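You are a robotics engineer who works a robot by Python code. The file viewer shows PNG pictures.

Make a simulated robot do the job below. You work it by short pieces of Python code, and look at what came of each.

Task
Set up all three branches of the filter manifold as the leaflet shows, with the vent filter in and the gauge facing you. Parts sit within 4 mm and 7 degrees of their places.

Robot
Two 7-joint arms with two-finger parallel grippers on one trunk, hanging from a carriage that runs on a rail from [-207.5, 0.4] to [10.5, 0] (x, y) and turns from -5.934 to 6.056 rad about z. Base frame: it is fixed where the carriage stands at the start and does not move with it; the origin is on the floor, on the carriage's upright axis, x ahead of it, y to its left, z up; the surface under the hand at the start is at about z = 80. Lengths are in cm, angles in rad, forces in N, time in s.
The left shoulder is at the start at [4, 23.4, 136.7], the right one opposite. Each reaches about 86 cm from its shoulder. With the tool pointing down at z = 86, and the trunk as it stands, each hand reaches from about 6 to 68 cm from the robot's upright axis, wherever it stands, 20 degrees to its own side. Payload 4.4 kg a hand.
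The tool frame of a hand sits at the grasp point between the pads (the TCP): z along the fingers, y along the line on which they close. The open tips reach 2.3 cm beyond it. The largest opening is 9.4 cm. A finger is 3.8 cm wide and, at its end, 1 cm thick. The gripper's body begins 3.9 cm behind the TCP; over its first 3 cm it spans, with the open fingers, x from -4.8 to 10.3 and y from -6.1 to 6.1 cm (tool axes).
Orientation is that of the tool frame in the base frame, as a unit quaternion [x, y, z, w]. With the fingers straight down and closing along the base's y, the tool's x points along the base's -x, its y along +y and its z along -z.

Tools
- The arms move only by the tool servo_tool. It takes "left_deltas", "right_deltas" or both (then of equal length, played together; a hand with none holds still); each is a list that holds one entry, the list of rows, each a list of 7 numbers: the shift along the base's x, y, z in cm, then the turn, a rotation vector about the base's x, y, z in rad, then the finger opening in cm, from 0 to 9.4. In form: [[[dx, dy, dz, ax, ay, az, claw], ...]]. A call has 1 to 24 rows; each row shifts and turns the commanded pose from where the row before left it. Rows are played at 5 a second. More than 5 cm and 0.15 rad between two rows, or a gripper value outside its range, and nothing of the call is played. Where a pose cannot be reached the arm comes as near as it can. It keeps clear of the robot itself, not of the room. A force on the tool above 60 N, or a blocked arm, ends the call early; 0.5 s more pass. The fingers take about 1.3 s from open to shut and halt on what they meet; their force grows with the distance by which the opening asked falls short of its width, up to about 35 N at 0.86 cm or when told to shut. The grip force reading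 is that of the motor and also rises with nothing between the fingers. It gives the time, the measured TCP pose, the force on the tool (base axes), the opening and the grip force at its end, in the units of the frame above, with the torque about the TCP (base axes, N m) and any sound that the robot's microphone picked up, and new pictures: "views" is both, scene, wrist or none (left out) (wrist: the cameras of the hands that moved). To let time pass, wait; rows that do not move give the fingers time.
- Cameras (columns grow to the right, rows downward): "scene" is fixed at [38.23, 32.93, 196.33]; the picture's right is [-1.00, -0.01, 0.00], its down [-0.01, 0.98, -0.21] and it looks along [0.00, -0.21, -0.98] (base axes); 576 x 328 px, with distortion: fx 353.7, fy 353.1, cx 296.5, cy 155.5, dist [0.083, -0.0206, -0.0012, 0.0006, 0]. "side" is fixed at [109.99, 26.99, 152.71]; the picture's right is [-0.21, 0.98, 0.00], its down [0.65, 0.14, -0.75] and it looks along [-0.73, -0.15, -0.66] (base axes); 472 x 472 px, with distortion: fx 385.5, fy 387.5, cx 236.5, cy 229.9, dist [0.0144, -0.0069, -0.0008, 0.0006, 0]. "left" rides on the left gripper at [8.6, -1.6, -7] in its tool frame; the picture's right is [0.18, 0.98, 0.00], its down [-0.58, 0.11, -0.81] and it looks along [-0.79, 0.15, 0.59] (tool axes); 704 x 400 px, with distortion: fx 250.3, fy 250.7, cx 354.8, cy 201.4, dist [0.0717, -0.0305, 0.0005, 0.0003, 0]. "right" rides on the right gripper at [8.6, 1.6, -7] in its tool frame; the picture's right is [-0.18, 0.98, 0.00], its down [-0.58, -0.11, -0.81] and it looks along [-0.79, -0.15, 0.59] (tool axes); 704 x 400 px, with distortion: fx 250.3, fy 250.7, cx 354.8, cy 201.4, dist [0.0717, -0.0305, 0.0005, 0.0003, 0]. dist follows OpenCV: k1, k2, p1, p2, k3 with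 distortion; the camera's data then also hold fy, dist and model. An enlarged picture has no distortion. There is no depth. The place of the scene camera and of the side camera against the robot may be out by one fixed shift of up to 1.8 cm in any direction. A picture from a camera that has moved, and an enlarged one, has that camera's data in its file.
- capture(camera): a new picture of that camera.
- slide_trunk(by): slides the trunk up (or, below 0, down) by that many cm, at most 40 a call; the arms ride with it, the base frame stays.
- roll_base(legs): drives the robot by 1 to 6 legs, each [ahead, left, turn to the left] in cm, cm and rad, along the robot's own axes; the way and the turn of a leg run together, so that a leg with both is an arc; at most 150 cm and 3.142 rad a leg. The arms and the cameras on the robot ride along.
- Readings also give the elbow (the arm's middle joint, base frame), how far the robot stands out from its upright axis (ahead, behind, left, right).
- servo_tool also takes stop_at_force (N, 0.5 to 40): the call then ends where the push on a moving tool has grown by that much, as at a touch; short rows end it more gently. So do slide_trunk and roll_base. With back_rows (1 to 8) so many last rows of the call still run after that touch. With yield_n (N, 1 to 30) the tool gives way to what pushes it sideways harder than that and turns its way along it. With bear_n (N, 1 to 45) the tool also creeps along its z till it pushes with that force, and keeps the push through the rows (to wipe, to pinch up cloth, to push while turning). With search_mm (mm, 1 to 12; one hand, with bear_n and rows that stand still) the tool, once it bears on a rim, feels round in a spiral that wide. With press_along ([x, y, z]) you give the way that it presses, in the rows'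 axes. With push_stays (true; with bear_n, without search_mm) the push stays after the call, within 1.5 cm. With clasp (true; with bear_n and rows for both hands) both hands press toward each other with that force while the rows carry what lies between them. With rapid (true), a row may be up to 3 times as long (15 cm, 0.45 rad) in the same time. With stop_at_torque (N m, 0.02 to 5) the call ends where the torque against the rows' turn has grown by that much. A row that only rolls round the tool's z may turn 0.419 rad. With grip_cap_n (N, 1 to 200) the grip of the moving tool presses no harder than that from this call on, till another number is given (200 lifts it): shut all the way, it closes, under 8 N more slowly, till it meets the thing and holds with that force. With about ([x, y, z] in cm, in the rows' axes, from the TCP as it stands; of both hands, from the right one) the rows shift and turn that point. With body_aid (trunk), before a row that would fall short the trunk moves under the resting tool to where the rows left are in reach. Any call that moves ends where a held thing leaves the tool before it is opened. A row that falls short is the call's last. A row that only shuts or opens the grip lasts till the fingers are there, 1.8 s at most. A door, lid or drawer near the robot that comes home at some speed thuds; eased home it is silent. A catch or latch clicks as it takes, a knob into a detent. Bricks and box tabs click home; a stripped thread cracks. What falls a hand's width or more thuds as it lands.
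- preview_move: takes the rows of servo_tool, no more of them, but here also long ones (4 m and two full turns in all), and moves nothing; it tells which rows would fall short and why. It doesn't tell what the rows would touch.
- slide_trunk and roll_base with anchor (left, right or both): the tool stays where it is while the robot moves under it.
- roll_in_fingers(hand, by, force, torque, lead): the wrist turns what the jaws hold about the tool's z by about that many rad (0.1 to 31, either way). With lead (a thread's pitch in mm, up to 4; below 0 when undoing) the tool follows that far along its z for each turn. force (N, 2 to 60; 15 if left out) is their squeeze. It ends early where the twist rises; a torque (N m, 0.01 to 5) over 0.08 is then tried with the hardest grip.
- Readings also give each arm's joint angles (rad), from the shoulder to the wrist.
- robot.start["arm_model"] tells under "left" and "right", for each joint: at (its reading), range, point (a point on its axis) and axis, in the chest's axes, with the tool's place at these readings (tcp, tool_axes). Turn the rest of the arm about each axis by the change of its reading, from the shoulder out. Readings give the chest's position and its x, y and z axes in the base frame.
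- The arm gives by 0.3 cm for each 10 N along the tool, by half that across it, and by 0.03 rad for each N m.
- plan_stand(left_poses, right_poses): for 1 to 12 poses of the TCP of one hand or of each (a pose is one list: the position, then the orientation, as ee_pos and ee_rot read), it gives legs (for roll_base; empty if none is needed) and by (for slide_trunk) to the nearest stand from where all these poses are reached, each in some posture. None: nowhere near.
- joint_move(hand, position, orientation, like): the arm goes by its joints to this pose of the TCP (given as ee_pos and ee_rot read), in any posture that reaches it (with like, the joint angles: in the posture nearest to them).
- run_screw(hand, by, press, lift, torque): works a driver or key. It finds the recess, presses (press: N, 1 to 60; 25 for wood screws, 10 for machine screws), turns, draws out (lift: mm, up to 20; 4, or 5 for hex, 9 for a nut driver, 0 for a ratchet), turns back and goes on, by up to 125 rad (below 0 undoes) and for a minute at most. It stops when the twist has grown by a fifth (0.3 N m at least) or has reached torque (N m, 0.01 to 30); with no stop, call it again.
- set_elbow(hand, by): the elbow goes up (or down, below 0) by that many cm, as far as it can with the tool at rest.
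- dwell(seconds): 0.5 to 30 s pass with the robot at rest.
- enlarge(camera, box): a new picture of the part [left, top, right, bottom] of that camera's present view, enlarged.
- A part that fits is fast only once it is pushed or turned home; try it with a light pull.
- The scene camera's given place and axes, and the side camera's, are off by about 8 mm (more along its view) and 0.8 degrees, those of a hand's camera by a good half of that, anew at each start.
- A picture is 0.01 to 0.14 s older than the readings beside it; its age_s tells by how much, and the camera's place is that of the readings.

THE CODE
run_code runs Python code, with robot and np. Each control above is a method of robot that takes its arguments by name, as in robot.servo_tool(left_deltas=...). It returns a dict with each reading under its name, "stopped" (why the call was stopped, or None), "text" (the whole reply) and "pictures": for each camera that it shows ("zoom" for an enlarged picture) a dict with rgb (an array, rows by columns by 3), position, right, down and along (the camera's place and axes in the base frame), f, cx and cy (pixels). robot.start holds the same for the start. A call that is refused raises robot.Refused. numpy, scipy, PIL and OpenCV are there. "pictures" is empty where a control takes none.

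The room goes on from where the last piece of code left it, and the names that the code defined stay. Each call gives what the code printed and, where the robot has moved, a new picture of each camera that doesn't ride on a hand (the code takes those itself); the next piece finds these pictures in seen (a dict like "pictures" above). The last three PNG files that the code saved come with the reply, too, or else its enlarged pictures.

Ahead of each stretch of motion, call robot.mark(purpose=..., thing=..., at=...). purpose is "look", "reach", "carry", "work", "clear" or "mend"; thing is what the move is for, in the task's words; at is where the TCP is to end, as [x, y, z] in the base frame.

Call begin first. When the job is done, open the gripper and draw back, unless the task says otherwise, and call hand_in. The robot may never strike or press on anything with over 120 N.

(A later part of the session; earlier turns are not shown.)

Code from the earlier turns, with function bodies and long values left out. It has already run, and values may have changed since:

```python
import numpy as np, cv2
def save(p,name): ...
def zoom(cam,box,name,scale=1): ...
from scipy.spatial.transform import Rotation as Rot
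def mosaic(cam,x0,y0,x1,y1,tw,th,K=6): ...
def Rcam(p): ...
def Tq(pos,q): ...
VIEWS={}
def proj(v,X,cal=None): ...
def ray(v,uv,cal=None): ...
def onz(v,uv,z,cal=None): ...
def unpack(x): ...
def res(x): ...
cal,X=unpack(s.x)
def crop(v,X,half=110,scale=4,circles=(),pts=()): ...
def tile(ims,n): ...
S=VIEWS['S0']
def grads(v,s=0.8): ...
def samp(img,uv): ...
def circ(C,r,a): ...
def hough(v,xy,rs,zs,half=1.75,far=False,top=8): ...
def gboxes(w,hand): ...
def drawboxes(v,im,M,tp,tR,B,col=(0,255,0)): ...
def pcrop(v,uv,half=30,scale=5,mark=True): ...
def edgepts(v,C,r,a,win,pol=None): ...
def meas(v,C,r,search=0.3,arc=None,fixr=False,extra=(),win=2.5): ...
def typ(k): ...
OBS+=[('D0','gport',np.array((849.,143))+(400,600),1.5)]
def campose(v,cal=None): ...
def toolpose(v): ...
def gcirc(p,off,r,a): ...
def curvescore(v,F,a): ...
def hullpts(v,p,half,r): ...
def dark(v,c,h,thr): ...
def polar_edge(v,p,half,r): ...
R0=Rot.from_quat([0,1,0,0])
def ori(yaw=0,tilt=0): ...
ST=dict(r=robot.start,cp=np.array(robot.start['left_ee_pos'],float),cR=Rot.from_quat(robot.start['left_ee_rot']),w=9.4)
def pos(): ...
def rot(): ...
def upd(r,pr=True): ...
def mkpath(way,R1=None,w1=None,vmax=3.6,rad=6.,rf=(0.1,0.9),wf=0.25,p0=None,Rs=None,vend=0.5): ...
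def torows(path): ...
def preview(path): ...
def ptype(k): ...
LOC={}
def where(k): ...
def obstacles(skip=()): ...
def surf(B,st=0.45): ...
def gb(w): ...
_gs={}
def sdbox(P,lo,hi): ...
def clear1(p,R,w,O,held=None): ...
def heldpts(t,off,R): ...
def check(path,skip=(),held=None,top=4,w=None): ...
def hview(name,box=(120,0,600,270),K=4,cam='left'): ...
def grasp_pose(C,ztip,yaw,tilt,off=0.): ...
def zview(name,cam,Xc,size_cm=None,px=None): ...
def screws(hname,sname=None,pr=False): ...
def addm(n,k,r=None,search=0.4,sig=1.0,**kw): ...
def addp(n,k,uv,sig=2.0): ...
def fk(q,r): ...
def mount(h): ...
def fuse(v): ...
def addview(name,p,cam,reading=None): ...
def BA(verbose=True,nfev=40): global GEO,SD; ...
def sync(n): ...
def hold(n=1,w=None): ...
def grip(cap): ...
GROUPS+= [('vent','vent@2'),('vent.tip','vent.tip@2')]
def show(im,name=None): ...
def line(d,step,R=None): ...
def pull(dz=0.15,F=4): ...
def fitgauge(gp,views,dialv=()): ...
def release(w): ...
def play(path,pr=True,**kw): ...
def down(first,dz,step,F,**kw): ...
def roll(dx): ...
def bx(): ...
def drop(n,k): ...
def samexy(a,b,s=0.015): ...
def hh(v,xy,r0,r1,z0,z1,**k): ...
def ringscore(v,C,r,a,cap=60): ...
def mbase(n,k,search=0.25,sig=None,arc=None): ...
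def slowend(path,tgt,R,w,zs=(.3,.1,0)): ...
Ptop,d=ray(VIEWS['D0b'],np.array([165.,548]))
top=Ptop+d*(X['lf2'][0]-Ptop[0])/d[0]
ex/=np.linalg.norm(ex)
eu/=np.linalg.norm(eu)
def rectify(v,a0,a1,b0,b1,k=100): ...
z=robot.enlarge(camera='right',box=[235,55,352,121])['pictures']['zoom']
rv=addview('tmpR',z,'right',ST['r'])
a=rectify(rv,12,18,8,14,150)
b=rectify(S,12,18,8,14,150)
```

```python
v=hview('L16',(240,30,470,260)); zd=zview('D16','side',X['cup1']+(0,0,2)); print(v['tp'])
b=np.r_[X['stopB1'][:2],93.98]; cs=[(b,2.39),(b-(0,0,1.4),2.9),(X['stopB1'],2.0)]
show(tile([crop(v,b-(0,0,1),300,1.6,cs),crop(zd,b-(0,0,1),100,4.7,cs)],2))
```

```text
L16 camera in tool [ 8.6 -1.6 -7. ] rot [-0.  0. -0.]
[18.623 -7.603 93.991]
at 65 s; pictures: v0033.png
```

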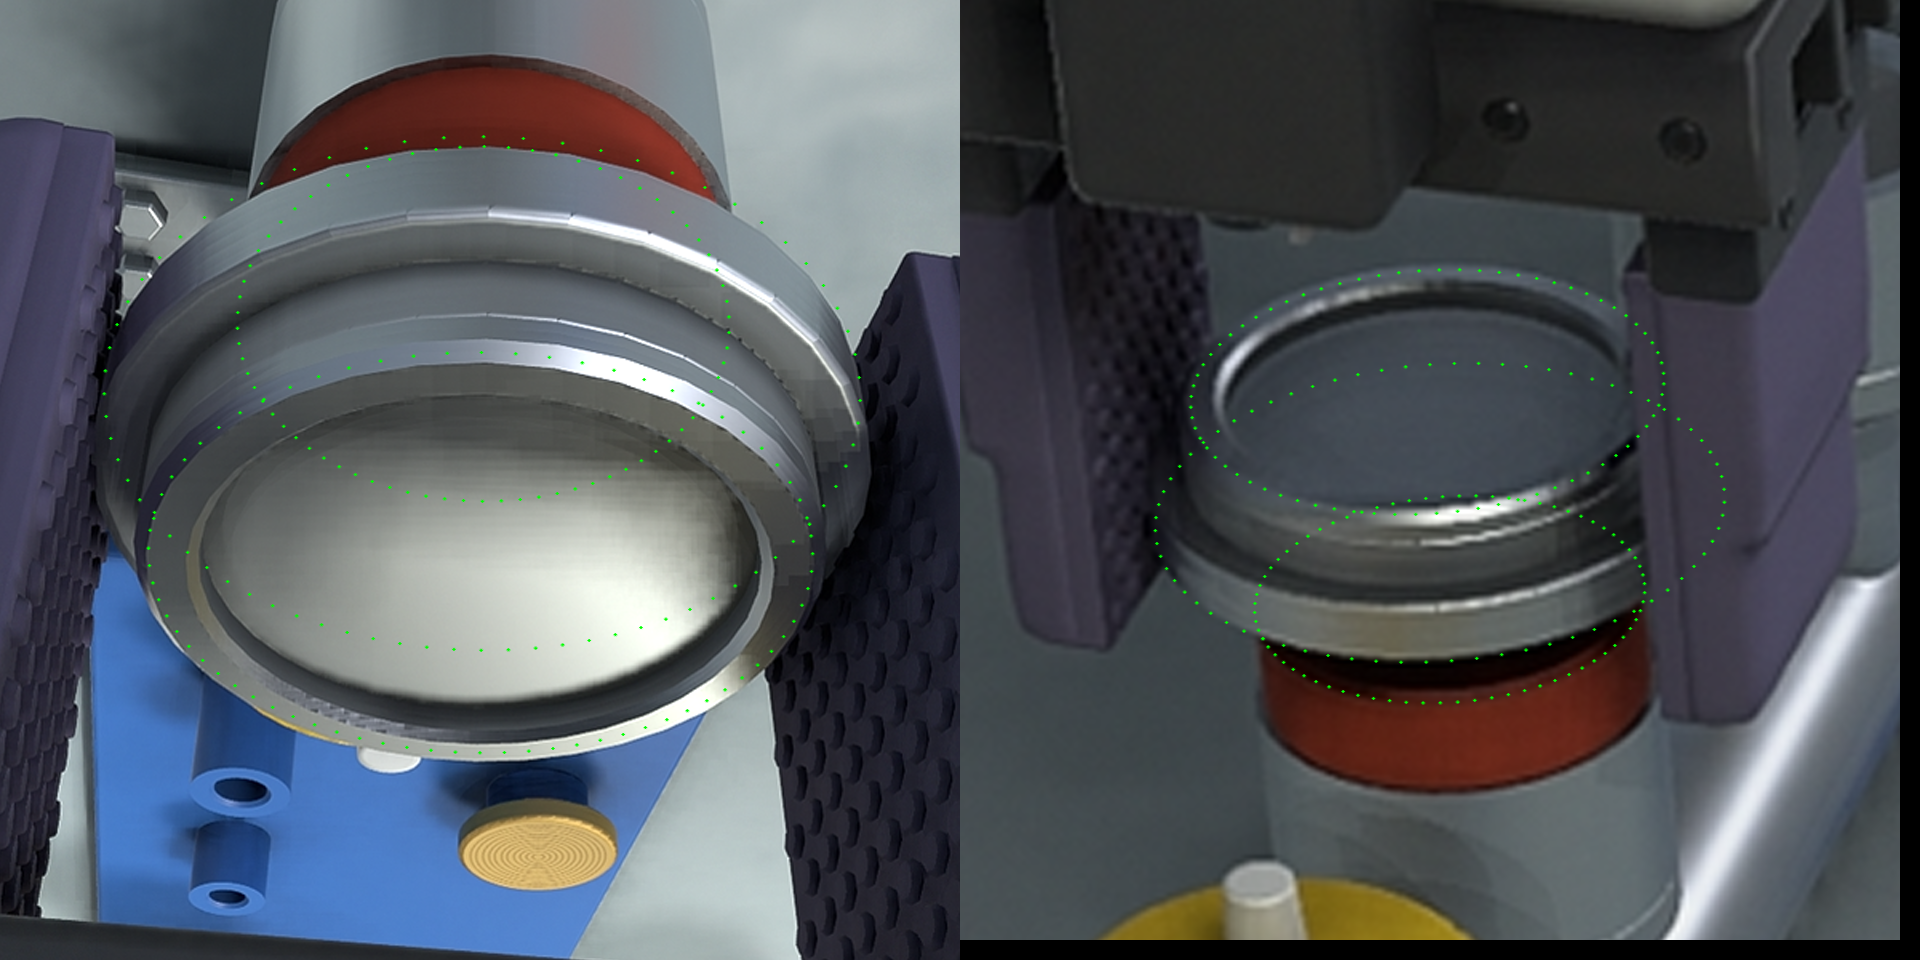

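```python
_clear1=clear1
def clear1(p,R,w,O,held=None):
    d=_clear1(p,R,w,O,held); P=p+R.apply(_gs[round(w,1)]); rp=np.array(ST['r']['right_ee_pos'])+ST.get('shift',0)
    Q=R0.inv().apply(P-rp); d['RIGHT']=min(sdbox(Q,(-4.8,-6.2,-22),(2.8,6.2,2.3)).min(),sdbox(Q,(0,-1,-11),(11.2,3.3,-5.8)).min()); return d
robot.mark(purpose='clear',thing='steel base',at=[18.5,-7.6,97.5])
play(line((0,0,1.0),0.5)); release(7.0)
LOC['base2']=np.r_[X['stopB1'][:2],94.03]
hv=np.r_[X['fritC'][:2],89.0]
path=slowend(mkpath([ST['cp']+(0,0,4.2),hv+(-8,-1.5,7.5),hv+(0,0,3.5),hv+(0,0,.5)],ori(0),5.2,rad=[2.0,5,2.5],wf=0.35),hv,ori(0),5.2,(.2,0))
c=check(path,top=6); print(len(path),c,preview(path),X['fritC'])
```

```text
t 65.5 pos [18.62 -7.62 94.04] err [0.124 0.014 0.06 ] rerr [-4. -4. -4.] F [2.3, 0.6, -3.2] T [0.02, -0.06, -0.01] w 5.68 g 26.1 elb [23.95, 23.95, 116.93]  
t 66.3 pos [18.6  -7.62 94.1 ] err [0.104 0.014 0.12 ] rerr [-4. -4. -4.] F [0.3, 1.0, 0.3] T [-0.04, 0.02, -0.03] w 7.0 g 0.0 elb [23.59, 23.97, 117.03]  
15 [('base2', 0.58), ('RIGHT', 1.05), ('stop2', 1.7), ('stopB1', 1.74), ('cup1', 2.36), ('vent', 3.16)] every row is in reach [44.544 -1.652 82.553]
at 66 s; pictures: scene, side
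```

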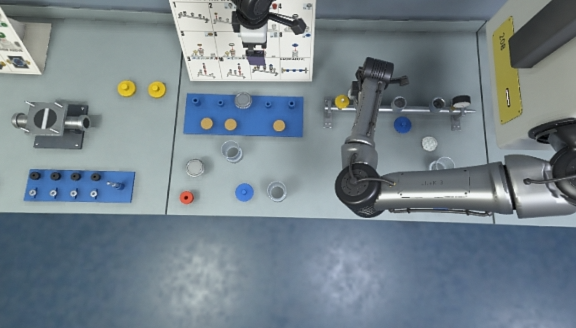

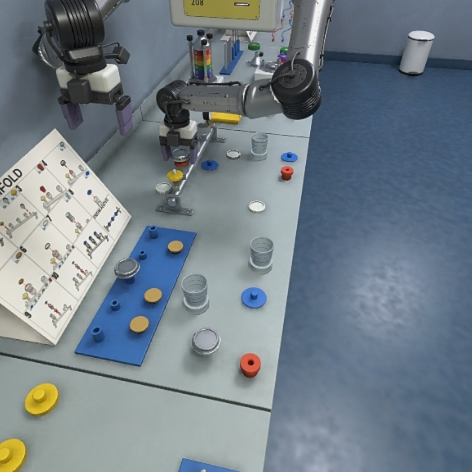

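```python
ST['cp']+=(.04,0,.06); ST['cR']=Rot.from_rotvec([-.003,-.002,-.002])*ST['cR']
hv=np.r_[X['fritC'][:2],88.5]
path=slowend(mkpath([ST['cp']+(0,0,4.4),np.array([27,-5,97.5]),hv+(0,0,2.8),hv+(0,0,.5)],ori(0),5.2,rad=[2.0,4,2.0],wf=0.35),hv,ori(0),5.2,(.2,0))
c=check(path,top=6); print(len(path),c,preview(path))
robot.mark(purpose='reach',thing='frit for branch 1',at=[float(hv[0]),float(hv[1]),84.6])
play(path)
v=hview('L17',(120,0,600,280)); print(v['dd'],v['tp']); screws('L17'); show(v['rgb'][0:1150,450:2400])
zd=zview('D17','side',X['cup1']+(0,0,2)); zs=zview('S17','scene',X['cup1']+(0,0,2)); zf=zview('D17f','side',X['fritC']+(0,0,2))
show(cv2.resize(tile([zs['rgb'],zd['rgb'],zf['rgb']],3),None,fx=1.15,fy=1.15,interpolation=cv2.INTER_CUBIC))
```

```text
15 [('base2', 0.57), ('stop2', 1.71), ('stopB1', 1.76), ('cup1', 2.39), ('RIGHT', 2.63), ('vent', 2.96)] every row is in reach
t 69.7 pos [44.47 -1.7  88.47] err [-0.074 -0.048 -0.03 ] rerr [-4.  6.  2.] F [-0.5, -0.4, 0.2] T [0.01, 0.0, -0.01] w 5.16 g 0.1 elb [24.25, 19.98, 118.24]  
L17 camera in tool [ 8.6 -1.6 -7. ] rot [ 0.  0. -0.]
(array([ 0.086,  0.073, -0.025]), array([-1.868, -1.859,  0.837])) [44.513 -1.663 88.458]
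screw -2 [-2.  -1.5] 2.4
screw 1 [-1.25 -1.5 ] 2.68
screw 2 [-1.75 -1.5 ] 3.11
at 70 s; pictures: scene, side, v0034.png, v0035.png
```

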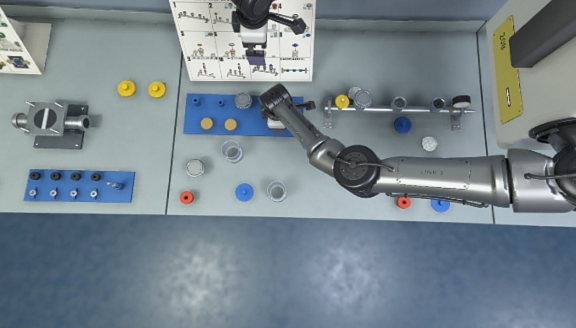

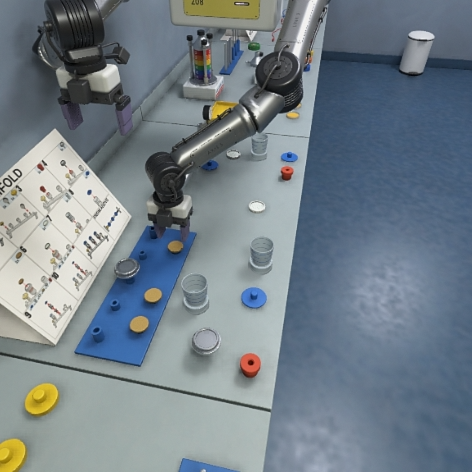

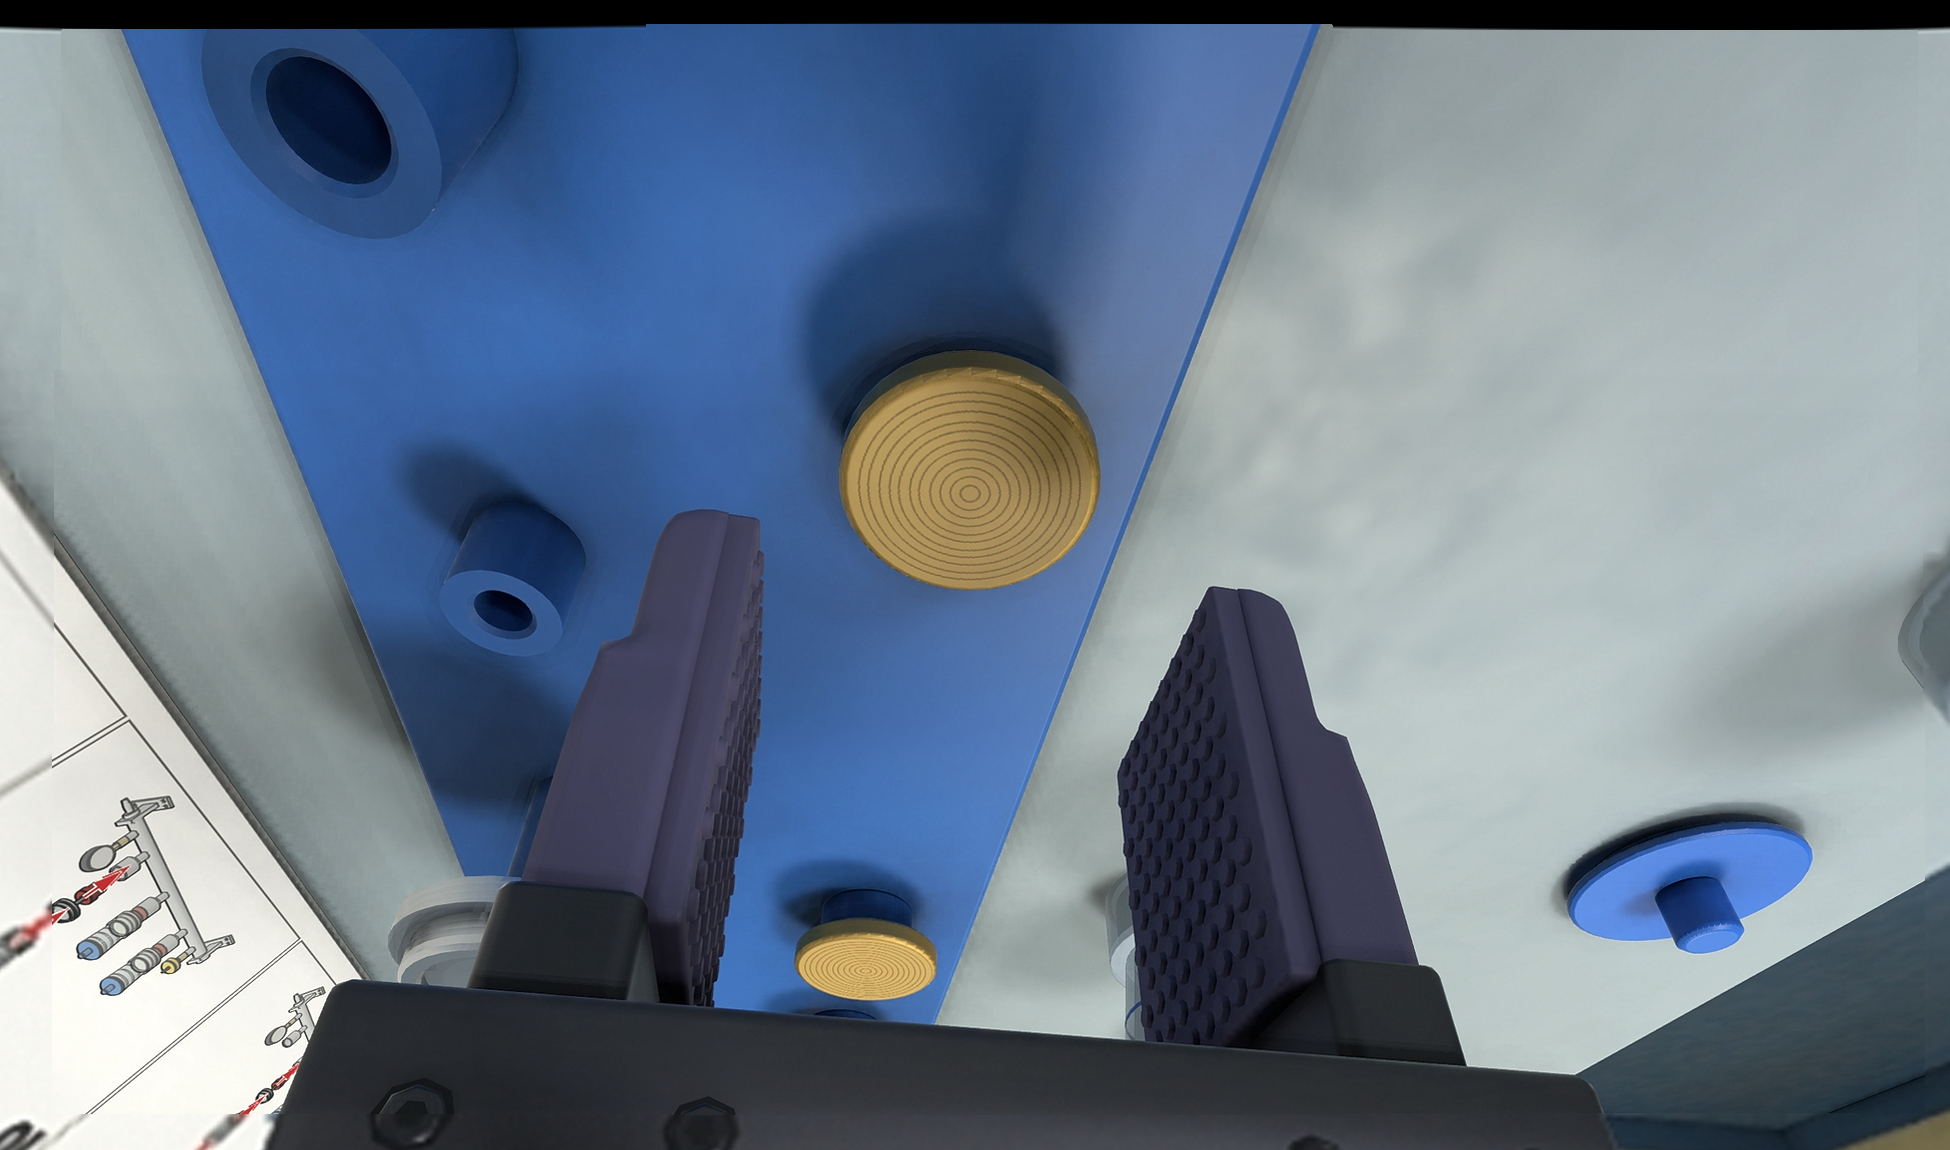

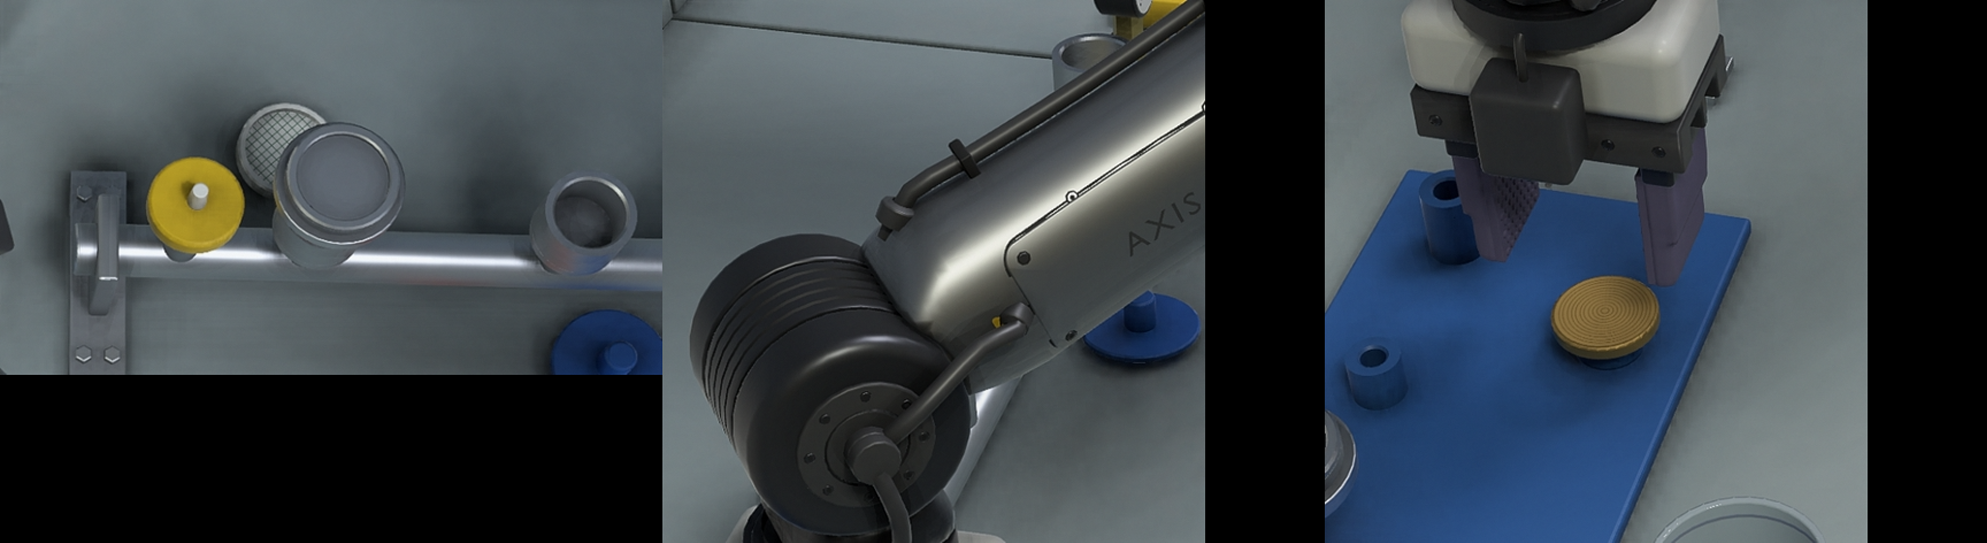

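```python
from scipy.optimize import minimize
def mrings(v,C,search=0.2,dl=None,mask=None):
    g=v['rgb'][...,:2].astype(np.float32).mean(-1); c=proj(v,C); pxcm=v['f']/np.linalg.norm(v['P']-C); h=int(2.6*pxcm*1.3)
    x0,y0=max(0,int(c[0]-h)),max(0,int(c[1]-h)); sub=g[y0:y0+2*h,x0:x0+2*h]; col=v['rgb'][y0:y0+2*h,x0:x0+2*h].astype(float)
    hp=(sub-cv2.GaussianBlur(sub,(0,0),0.08*pxcm))/(cv2.GaussianBlur(sub,(0,0),0.08*pxcm)+5); yy,xx=np.mgrid[:sub.shape[0],:sub.shape[1]]
    Q=onz(v,np.stack([xx+x0,yy+y0],-1),C[2])[...,:2]; m=(np.linalg.norm(Q-C[:2],axis=-1)<1.55)&(col[...,0]>1.3*col[...,2]); Q=Q[m]; w=hp[m]
    if len(w)>8000: i=np.random.default_rng(0).choice(len(w),8000,False); Q,w=Q[i],w[i]
    f=lambda p:(w*np.cos(2*np.pi*np.linalg.norm(Q-p[:2],axis=1)/p[2])).mean()
    gs=np.arange(-search,search+.001,.025); best=min(((f(np.array([C[0]+a,C[1]+b,d])),a,b,d) for a in gs for b in gs for d in ([dl] if dl else np.arange(.145,.175,.003))))
    s=minimize(f,[C[0]+best[1],C[1]+best[2],best[3]],method='Nelder-Mead',options=dict(xatol=1e-4,fatol=1e-8,initial_simplex=np.array([C[0]+best[1],C[1]+best[2],best[3]])+np.r_[np.zeros((1,3)),np.diag([.01,.01,.001])]))
    return np.r_[s.x[:2],C[2]],s.x[2],-s.fun
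def addr(n,k,search=0.2,dl=None,sig=None):
    v=VIEWS[n]; C,d,q=mrings(v,X[k],search,dl); print(n,k,'shift',(C-X[k])[:2],'ring',round(d,4),'q',round(q,4)); drop(n,k); OBS.append((n,k,proj(v,C),sig or(1.0 if 'tp' in v else .5)))
    h=int(2.6*v['f']/np.linalg.norm(v['P']-C)); return crop(v,C,h,200/h,[(C,d*10)],[C])
for k in 'ABC': X[f'frit{k}.top']=X['frit'+k]+(0,0,.1)
GROUPS.append(('fritA.top','fritB.top','fritC.top'))
ims=[addr('L17','fritC.top'),addr('D17f','fritC.top'),addr('S0','fritC.top')]
addp('L17','sock4',(502+450,612)); X['baseB1']=np.r_[X['stopB1'][:2],94.03]; ims.append(mbase('S17','baseB1',0.15)); samexy('baseB1','stopB1',0.06)
for k in 'AB': addr('D0',f'frit{k}.top',0.15); addr('S0',f'frit{k}.top',0.15)
BA(); print(toolpose(VIEWS['L17'])[0],ST['cp'],X['fritC.top'],SD['fritC.top'],X['baseB1']); show(tile(ims,4))
print(hh(VIEWS['L17'],X['fritC.top'][:2],1.75,2.1,81.7,82.9,half=1.2,top=6)); print(hh(VIEWS['D17f'],X['fritC.top'][:2],1.75,2.1,81.7,82.9,half=1.2,top=5))
```

```text
L17 fritC.top shift [-0.081  0.017] ring 0.1523 q 0.0449
D17f fritC.top shift [ 0.024 -0.01 ] ring 0.1532 q 0.0407
S0 fritC.top shift [-0.013 -0.011] ring 0.1531 q 0.0306
L17 sock4 off [ 1.653 -2.174]
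S17 baseB1 shift [-0.006 -0.007] r 2.11 q 0.63
D0 fritA.top shift [ 0.03 -0.02] ring 0.1536 q 0.0491
S0 fritA.top shift [-0.009 -0.018] ring 0.1529 q 0.028
D0 fritB.top shift [ 0.026 -0.023] ring 0.1533 q 0.0484
S0 fritB.top shift [-0.016 -0.037] ring 0.1528 q 0.0277
cost 37.3 n 437 geo [ 2.626  2.161  3.937 -4.833  1.863  0.417  2.249  0.082]
scene [-0.944  1.327  0.494] [ 15.936   7.696 -19.374] sd [0.179 0.145 0.137] [1.289 1.548 0.979]
side [ 0.712  1.31  -0.532] [-7.627  5.258 -0.461] sd [0.105 0.075 0.128] [0.654 1.008 0.9  ]
left [ 0.109 -0.481 -0.563] [-3.639 -2.926 -1.136] sd [0.012 0.04  0.042] [1.392 1.056 0.934]
L10 [ 0.025 -0.012 -0.054] [0.409 0.186 0.119]
L11 [ 0.006 -0.004  0.009] [-0.38  -0.201 -0.133]
L12 [-0.021  0.054  0.009] [-0.367 -0.848  0.912]
L13 [-0.008  0.035  0.006] [-0.298 -0.066  0.087]
L14 [ 0.02  -0.004  0.006] [ 0.565 -0.069 -0.028]
L17 [-0.    -0.047  0.053] [ 0.606 -0.229  0.296]
bad []
[44.513 -1.711 88.51 ] [44.544 -1.652 88.5  ] [44.534 -1.668 82.608] [0.038 0.034 0.058] [18.529 -7.604 94.046]
[(2.0, 82.53, 4.4), (2.0, 82.1, 4.16), (1.99, 82.07, 4.14), (1.75, 82.78, 3.38), (1.86, 82.64, 3.31), (1.77, 82.12, 3.25)]
[(1.98, 82.52, 5.04), (1.98, 82.05, 4.35), (2.1, 82.76, 3.52), (1.75, 82.44, 3.34), (1.81, 82.5, 3.27)]
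at 70 s; pictures: v0036.png
```

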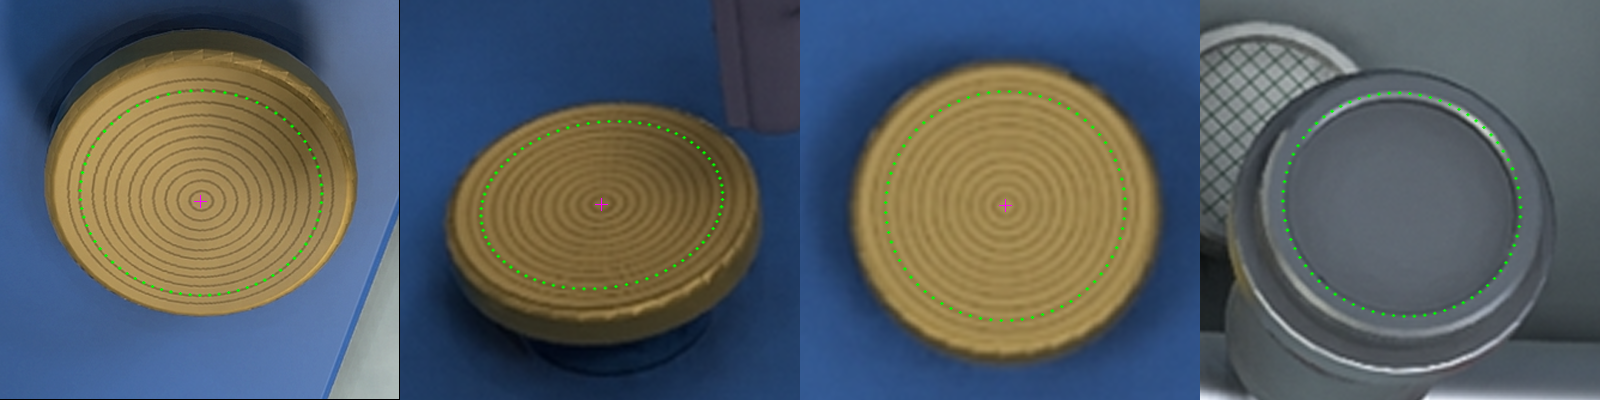

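```python
g=np.r_[X['fritC.top'][:2]+(.01,.03),84.53]
path=slowend(mkpath([g+(0,0,.25)],ori(0),w1=4.7,vmax=1.6,wf=0),g,ori(0),4.7,(.08,0)); play(path)
v=hview('L18',(260,60,450,260)); print(v['dd'],v['tp']); screws('L18')
ims=[addr('L18','fritC.top',dl=.153)]; BA(False); tp,tR=toolpose(v); print(tp,ST['cp'],X['fritC.top']-tp)
show(tile([v['rgb'][350:1000,1000:1850],cv2.resize(VIEWS['D_L18']['rgb'],None,fx=2,fy=2,interpolation=cv2.INTER_CUBIC)],2))
```

```text
t 71.1 pos [44.45 -1.79 84.41] err [-0.094 -0.152 -0.12 ] rerr [6. 6. 2.] F [0.2, 0.1, 0.4] T [0.01, -0.03, -0.01] w 4.67 g 0.0 elb [22.66, 16.54, 116.77]  
L18 camera in tool [ 8.6 -1.6 -7. ] rot [-0.  0. -0.]
(array([0.132, 0.231, 0.048]), array([-0.662, -1.225,  0.748])) [44.516 -1.674 84.434]
screw -2 [0.75 0.25] 2.44
screw 1 [0.75 0.25] 2.88
screw 2 [0.75 0.5 ] 2.94
L18 fritC.top shift [ 0.047 -0.009] ring 0.1538 q 0.041
[44.503 -1.658 84.409] [44.544 -1.638 84.53 ] [ 0.035 -0.009 -1.797]
at 71 s; pictures: scene, side, v0037.png
```

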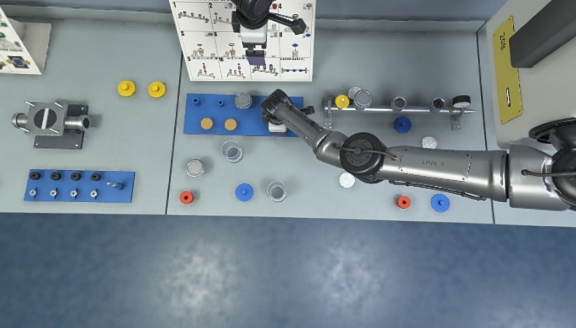

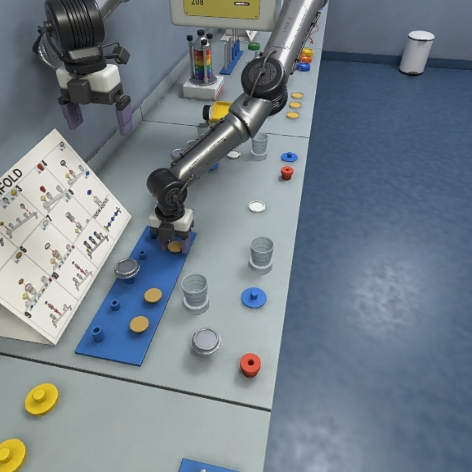

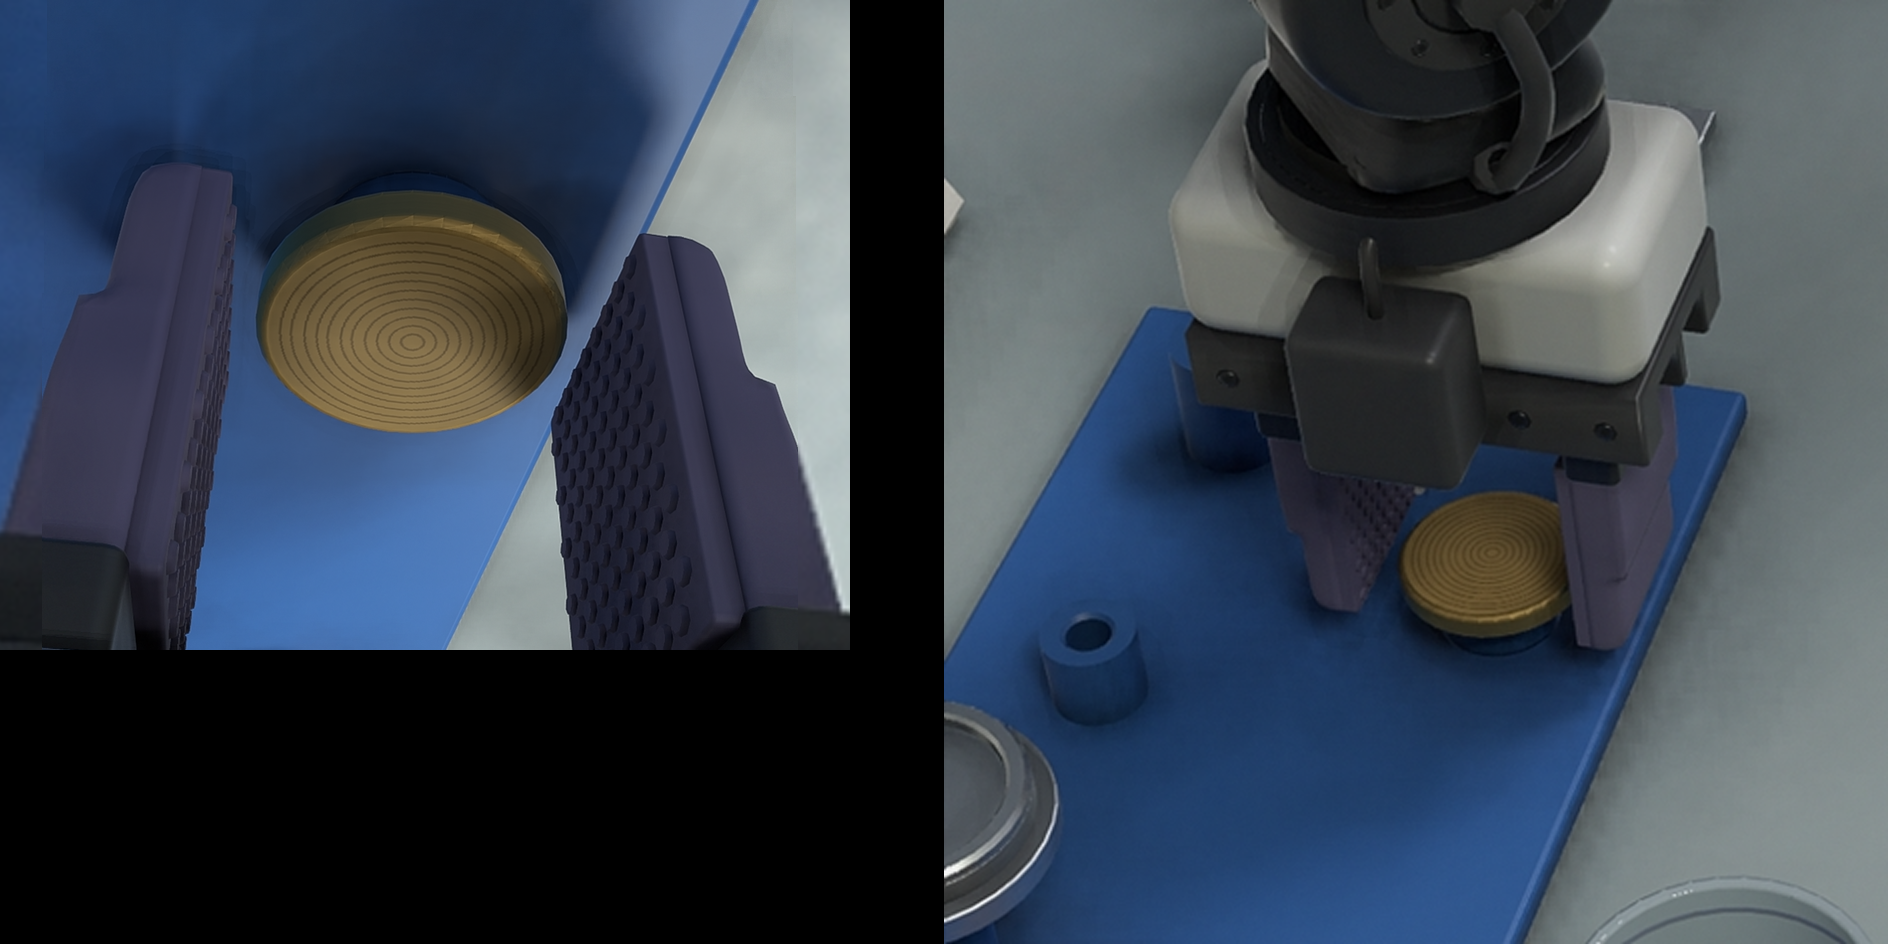

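```python
play([(ST['cp']+(0.02,0,.1),ST['cR'],ST['w'])]+[(ST['cp']+(0.02,0,.1),ST['cR'],0.)],grip_cap_n=15)
v=hview('L19',(260,60,450,260)); print(v['dd'],v['tp']); screws('L19')
X['frit@19']=X['fritC.top'].copy()
ims=[addr('L19','frit@19',dl=.153),addr('D_L19','frit@19',dl=.153)]; GROUPS[-1]=GROUPS[-1]+('frit@19',); BA(False); tp,tR=toolpose(v); print(tp,ST['cp'],X['frit@19']-tp)
show(tile([v['rgb'][350:1000,1000:1850],cv2.resize(VIEWS['D_L19']['rgb'],None,fx=2,fy=2,interpolation=cv2.INTER_CUBIC)[200:850]],2))
```

```text
t 72.5 pos [44.56 -1.78 84.53] err [-0.004 -0.142 -0.1  ] rerr [6. 4. 2.] F [-0.5, -0.4, 0.6] T [0.0, -0.02, 0.03] w 3.89 g 13.3 elb [22.69, 16.86, 116.62]  
L19 camera in tool [ 8.6 -1.6 -7. ] rot [-0.  0. -0.]
(array([-0.062,  0.158,  0.194]), array([-2.785, -0.426,  2.082])) [44.529 -1.701 84.627]
screw -2 [ 0.75 -0.25] 2.37
screw 1 [ 0.75 -0.25] 2.79
screw 2 [0.75 0.  ] 2.92
L19 frit@19 shift [ 0.039 -0.031] ring 0.1534 q 0.0418
D_L19 frit@19 shift [0.023 0.008] ring 0.1534 q 0.0399
[44.515 -1.674 84.627] [44.564 -1.638 84.63 ] [ 0.047  0.006 -2.016]
at 73 s; pictures: scene, side, v0038.png
```

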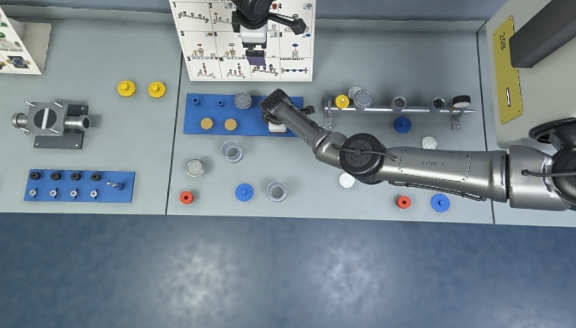

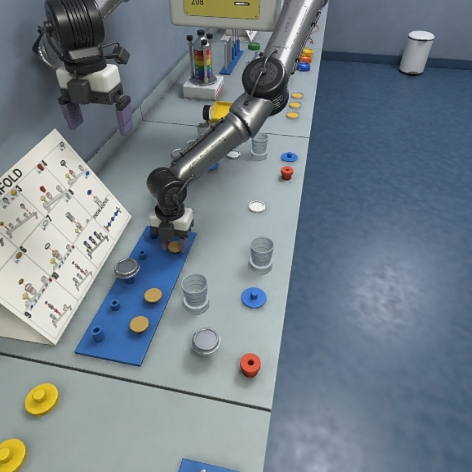

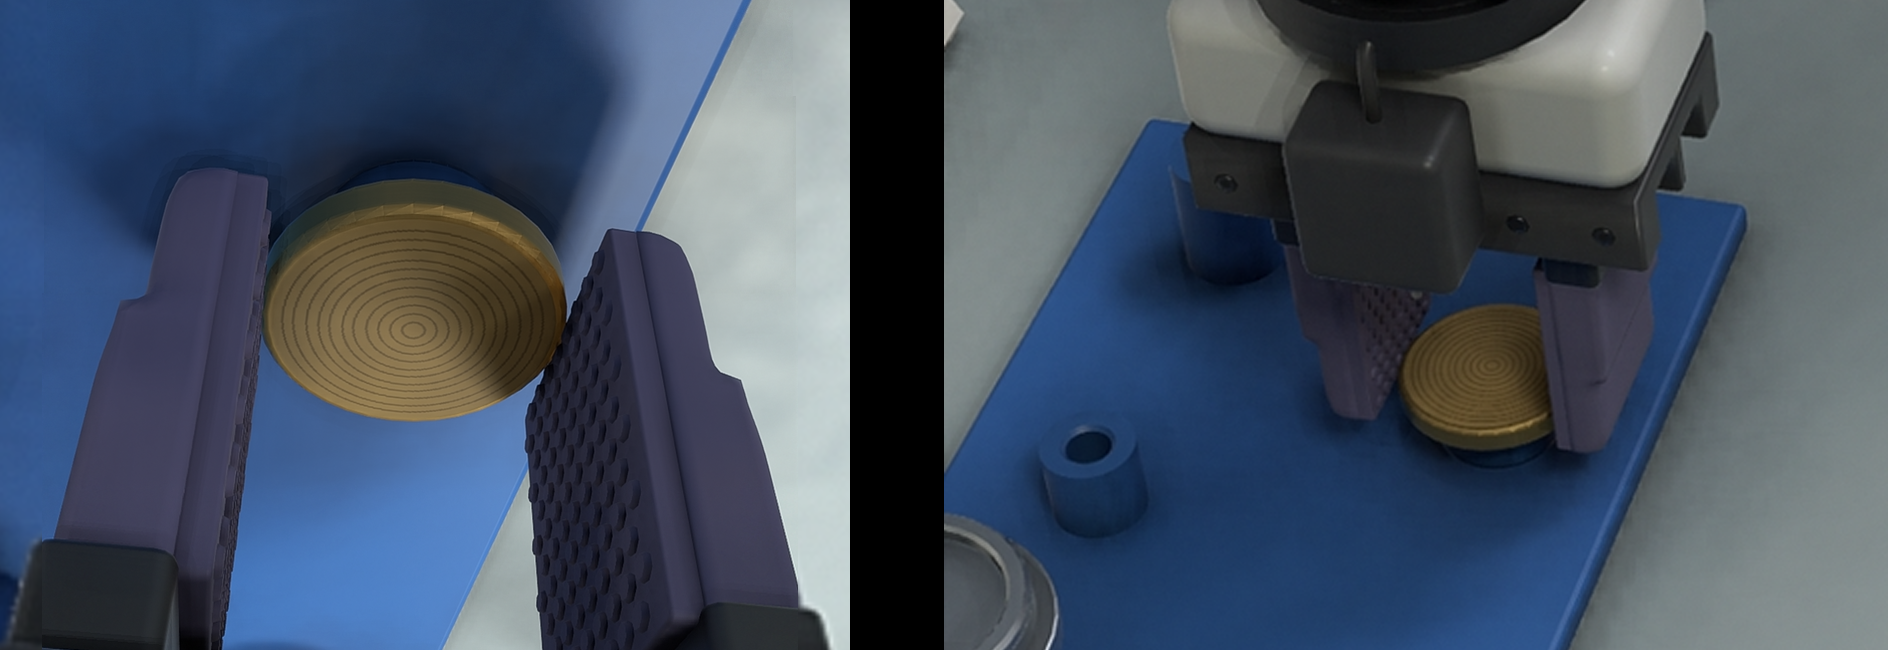

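```python
OFF=X['frit@19']-tp; LOC['fritC']=None
for k in list(X):
    if k in('stopB1','baseB1'): LOC[k]=None
H=heldpts('frit',OFF,ST['cR'])
tgt=np.r_[X['baseB1'][:2]-OFF[:2],94.05+0.6+0.6+2.02]
path=slowend(mkpath([ST['cp']+(0,0,6),np.array([28,-5.5,99.5]),tgt+(0,0,2.4),tgt+(0,0,.6)],ori(0),rad=[3.5,4,2],vmax=3.0),tgt,ori(0),0.)
c=check(path,held=H,w=3.9); print(len(path),c,preview(path))
robot.mark(purpose='carry',thing='frit to the base of branch 1',at=[float(tgt[0]),float(tgt[1]),96.3])
play(path)
v=hview('L20',(230,30,480,260)); print(v['dd'],v['tp']); screws('L20'); zd=zview('D20','side',X['baseB1']+(0,0,1))
X['frit@20']=v['tp']+OFF
ims=[addr('L20','frit@20',dl=.153),addr('D20','frit@20',dl=.153),mbase('L20','baseB1',0.2,arc=[(-100,100)])]
BA(False); tp,tR=toolpose(v); b=X['frit@20']; B=X['baseB1']; print(tp,ST['cp'],b-tp,'recess-frit',B-b)
cs=[(b-(0,0,.53),2.0),(B,2.11),(B,2.39)]
show(tile([crop(v,B+(0,0,.3),280,1.7,cs),crop(VIEWS['D20'],B+(0,0,.5),80,5.9,cs)],2))
```

```text
18 [('base2', 0.67), ('RIGHT', 2.43), ('stop2', 3.09), ('sock5', 3.67)] every row is in reach
t 76.4 pos [18.44 -7.73 97.29] err [-0.043 -0.118  0.02 ] rerr [6. 4. 2.] F [0.1, -0.1, -1.0] T [0.02, -0.02, -0.02] w 3.89 g 13.3 elb [24.56, 23.79, 118.72]  
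L20 camera in tool [ 8.6 -1.6 -7. ] rot [ 0.  0. -0.]
(array([0.014, 0.012, 0.167]), array([-1.347, -0.481, -0.942])) [18.447 -7.724 97.374]
screw -2 [0.25 1.  ] 2.16
screw 1 [0.25 1.75] 2.86
screw 2 [0.   2.75] 2.86
L20 frit@20 shift [-0.002  0.   ] ring 0.1535 q 0.0419
D20 frit@20 shift [0.093 0.051] ring 0.153 q 0.0231
L20 baseB1 shift [-0.013 -0.018] r 2.39 q 0.73
[18.479 -7.71  97.317] [18.483 -7.612 97.27 ] [ 0.029  0.004 -2.002] recess-frit [ 0.012  0.089 -1.294]
at 76 s; pictures: scene, side, v0039.png
```

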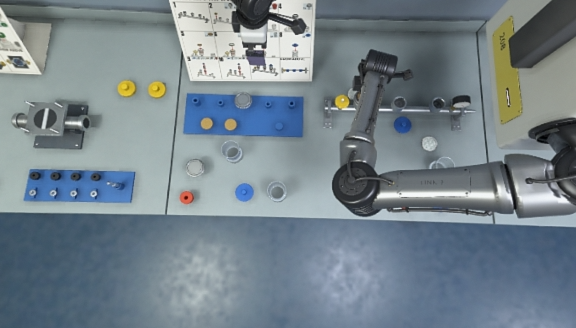

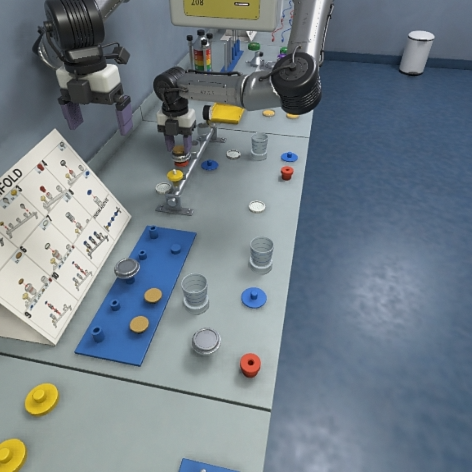

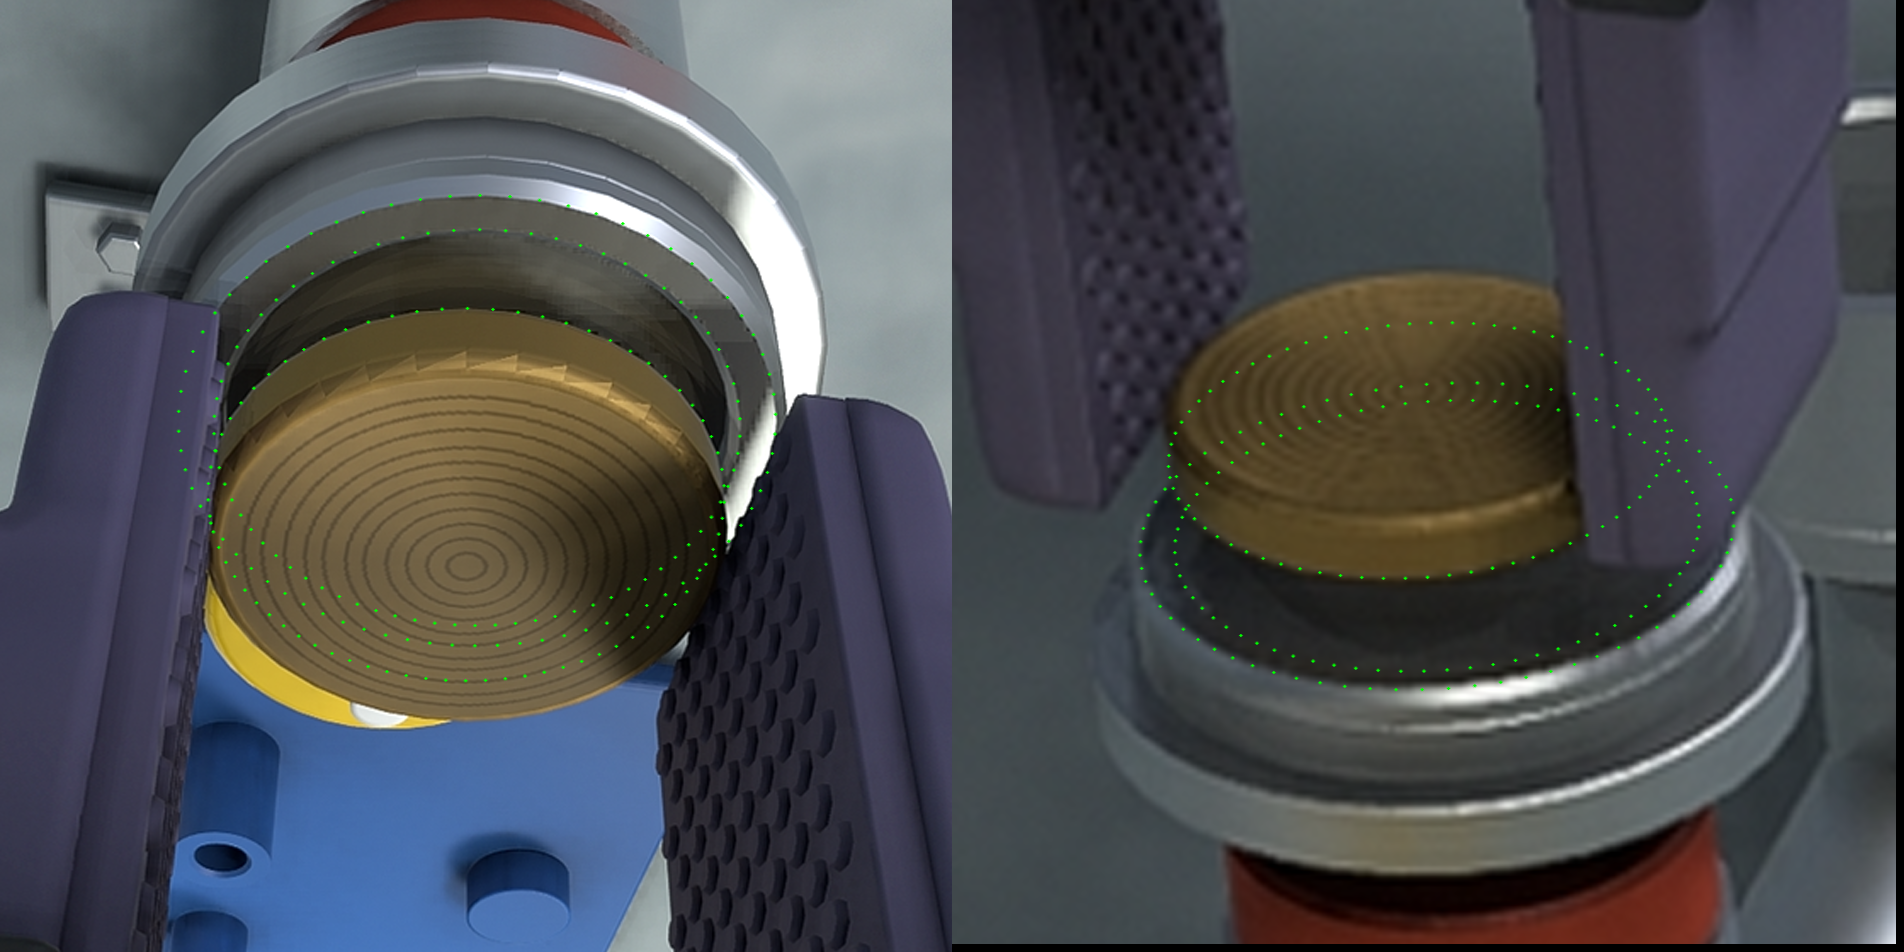

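```python
robot.mark(purpose='carry',thing='frit into the recess of the base',at=[18.5,-7.56,96.3])
r=down(ST['cp']+(.01,.055,-.35),1.0,0.12,3.5)
v=hview('L21',(260,60,450,260)); print(v['dd'],v['tp']); screws('L21'); X['frit@21']=v['tp']+OFF
addr('L21','frit@21',dl=.153); addr('D_L21','frit@21',dl=.153); mbase('L21','baseB1',0.2,arc=[(-70,70)])
BA(False); tp,tR=toolpose(v); b=X['frit@21']; B=X['baseB1']; print(tp,ST['cp'],b-tp,'frit-recess',b-B)
cs=[(B,2.11),(B,2.39)]
show(tile([crop(v,B+(0,0,.3),280,1.7,cs),crop(VIEWS['D_L21'],B+(0,0,.5),80,5.9,cs)],2))
```

```text
t 78.5 pos [18.6  -7.74 96.3 ] err [ 0.107 -0.183  0.001] rerr [6. 4. 2.] F [0.5, -0.5, 0.1] T [0.01, 0.01, 0.03] w 3.89 g 13.9 elb [24.55, 24.01, 118.47] STOP stopped in row 8 (left hand): the force on the tool changed by as much as was asked; the commanded pose now li 
L21 camera in tool [ 8.6 -1.6 -7. ] rot [-0.  0. -0.]
(array([-0.074,  0.162, -0.007]), array([-1.445, -1.13 ,  0.286])) [18.563 -7.659 96.296]
screw -2 [ 1.25 -3.  ] 2.12
screw 1 [ 1.25 -2.5 ] 2.69
screw 2 [ 1.25 -1.75] 2.67
L21 frit@21 shift [-0.    -0.001] ring 0.1535 q 0.0408
D_L21 frit@21 shift [-0.196 -0.007] ring 0.1536 q 0.0248
L21 baseB1 shift [ 0.028 -0.045] r 2.39 q 0.83
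[18.488 -7.626 96.364] [18.493 -7.557 96.299] [ 0.048  0.005 -2.017] frit-recess [ 0.007 -0.003  0.315]
at 78 s; pictures: scene, side, v0040.png
```

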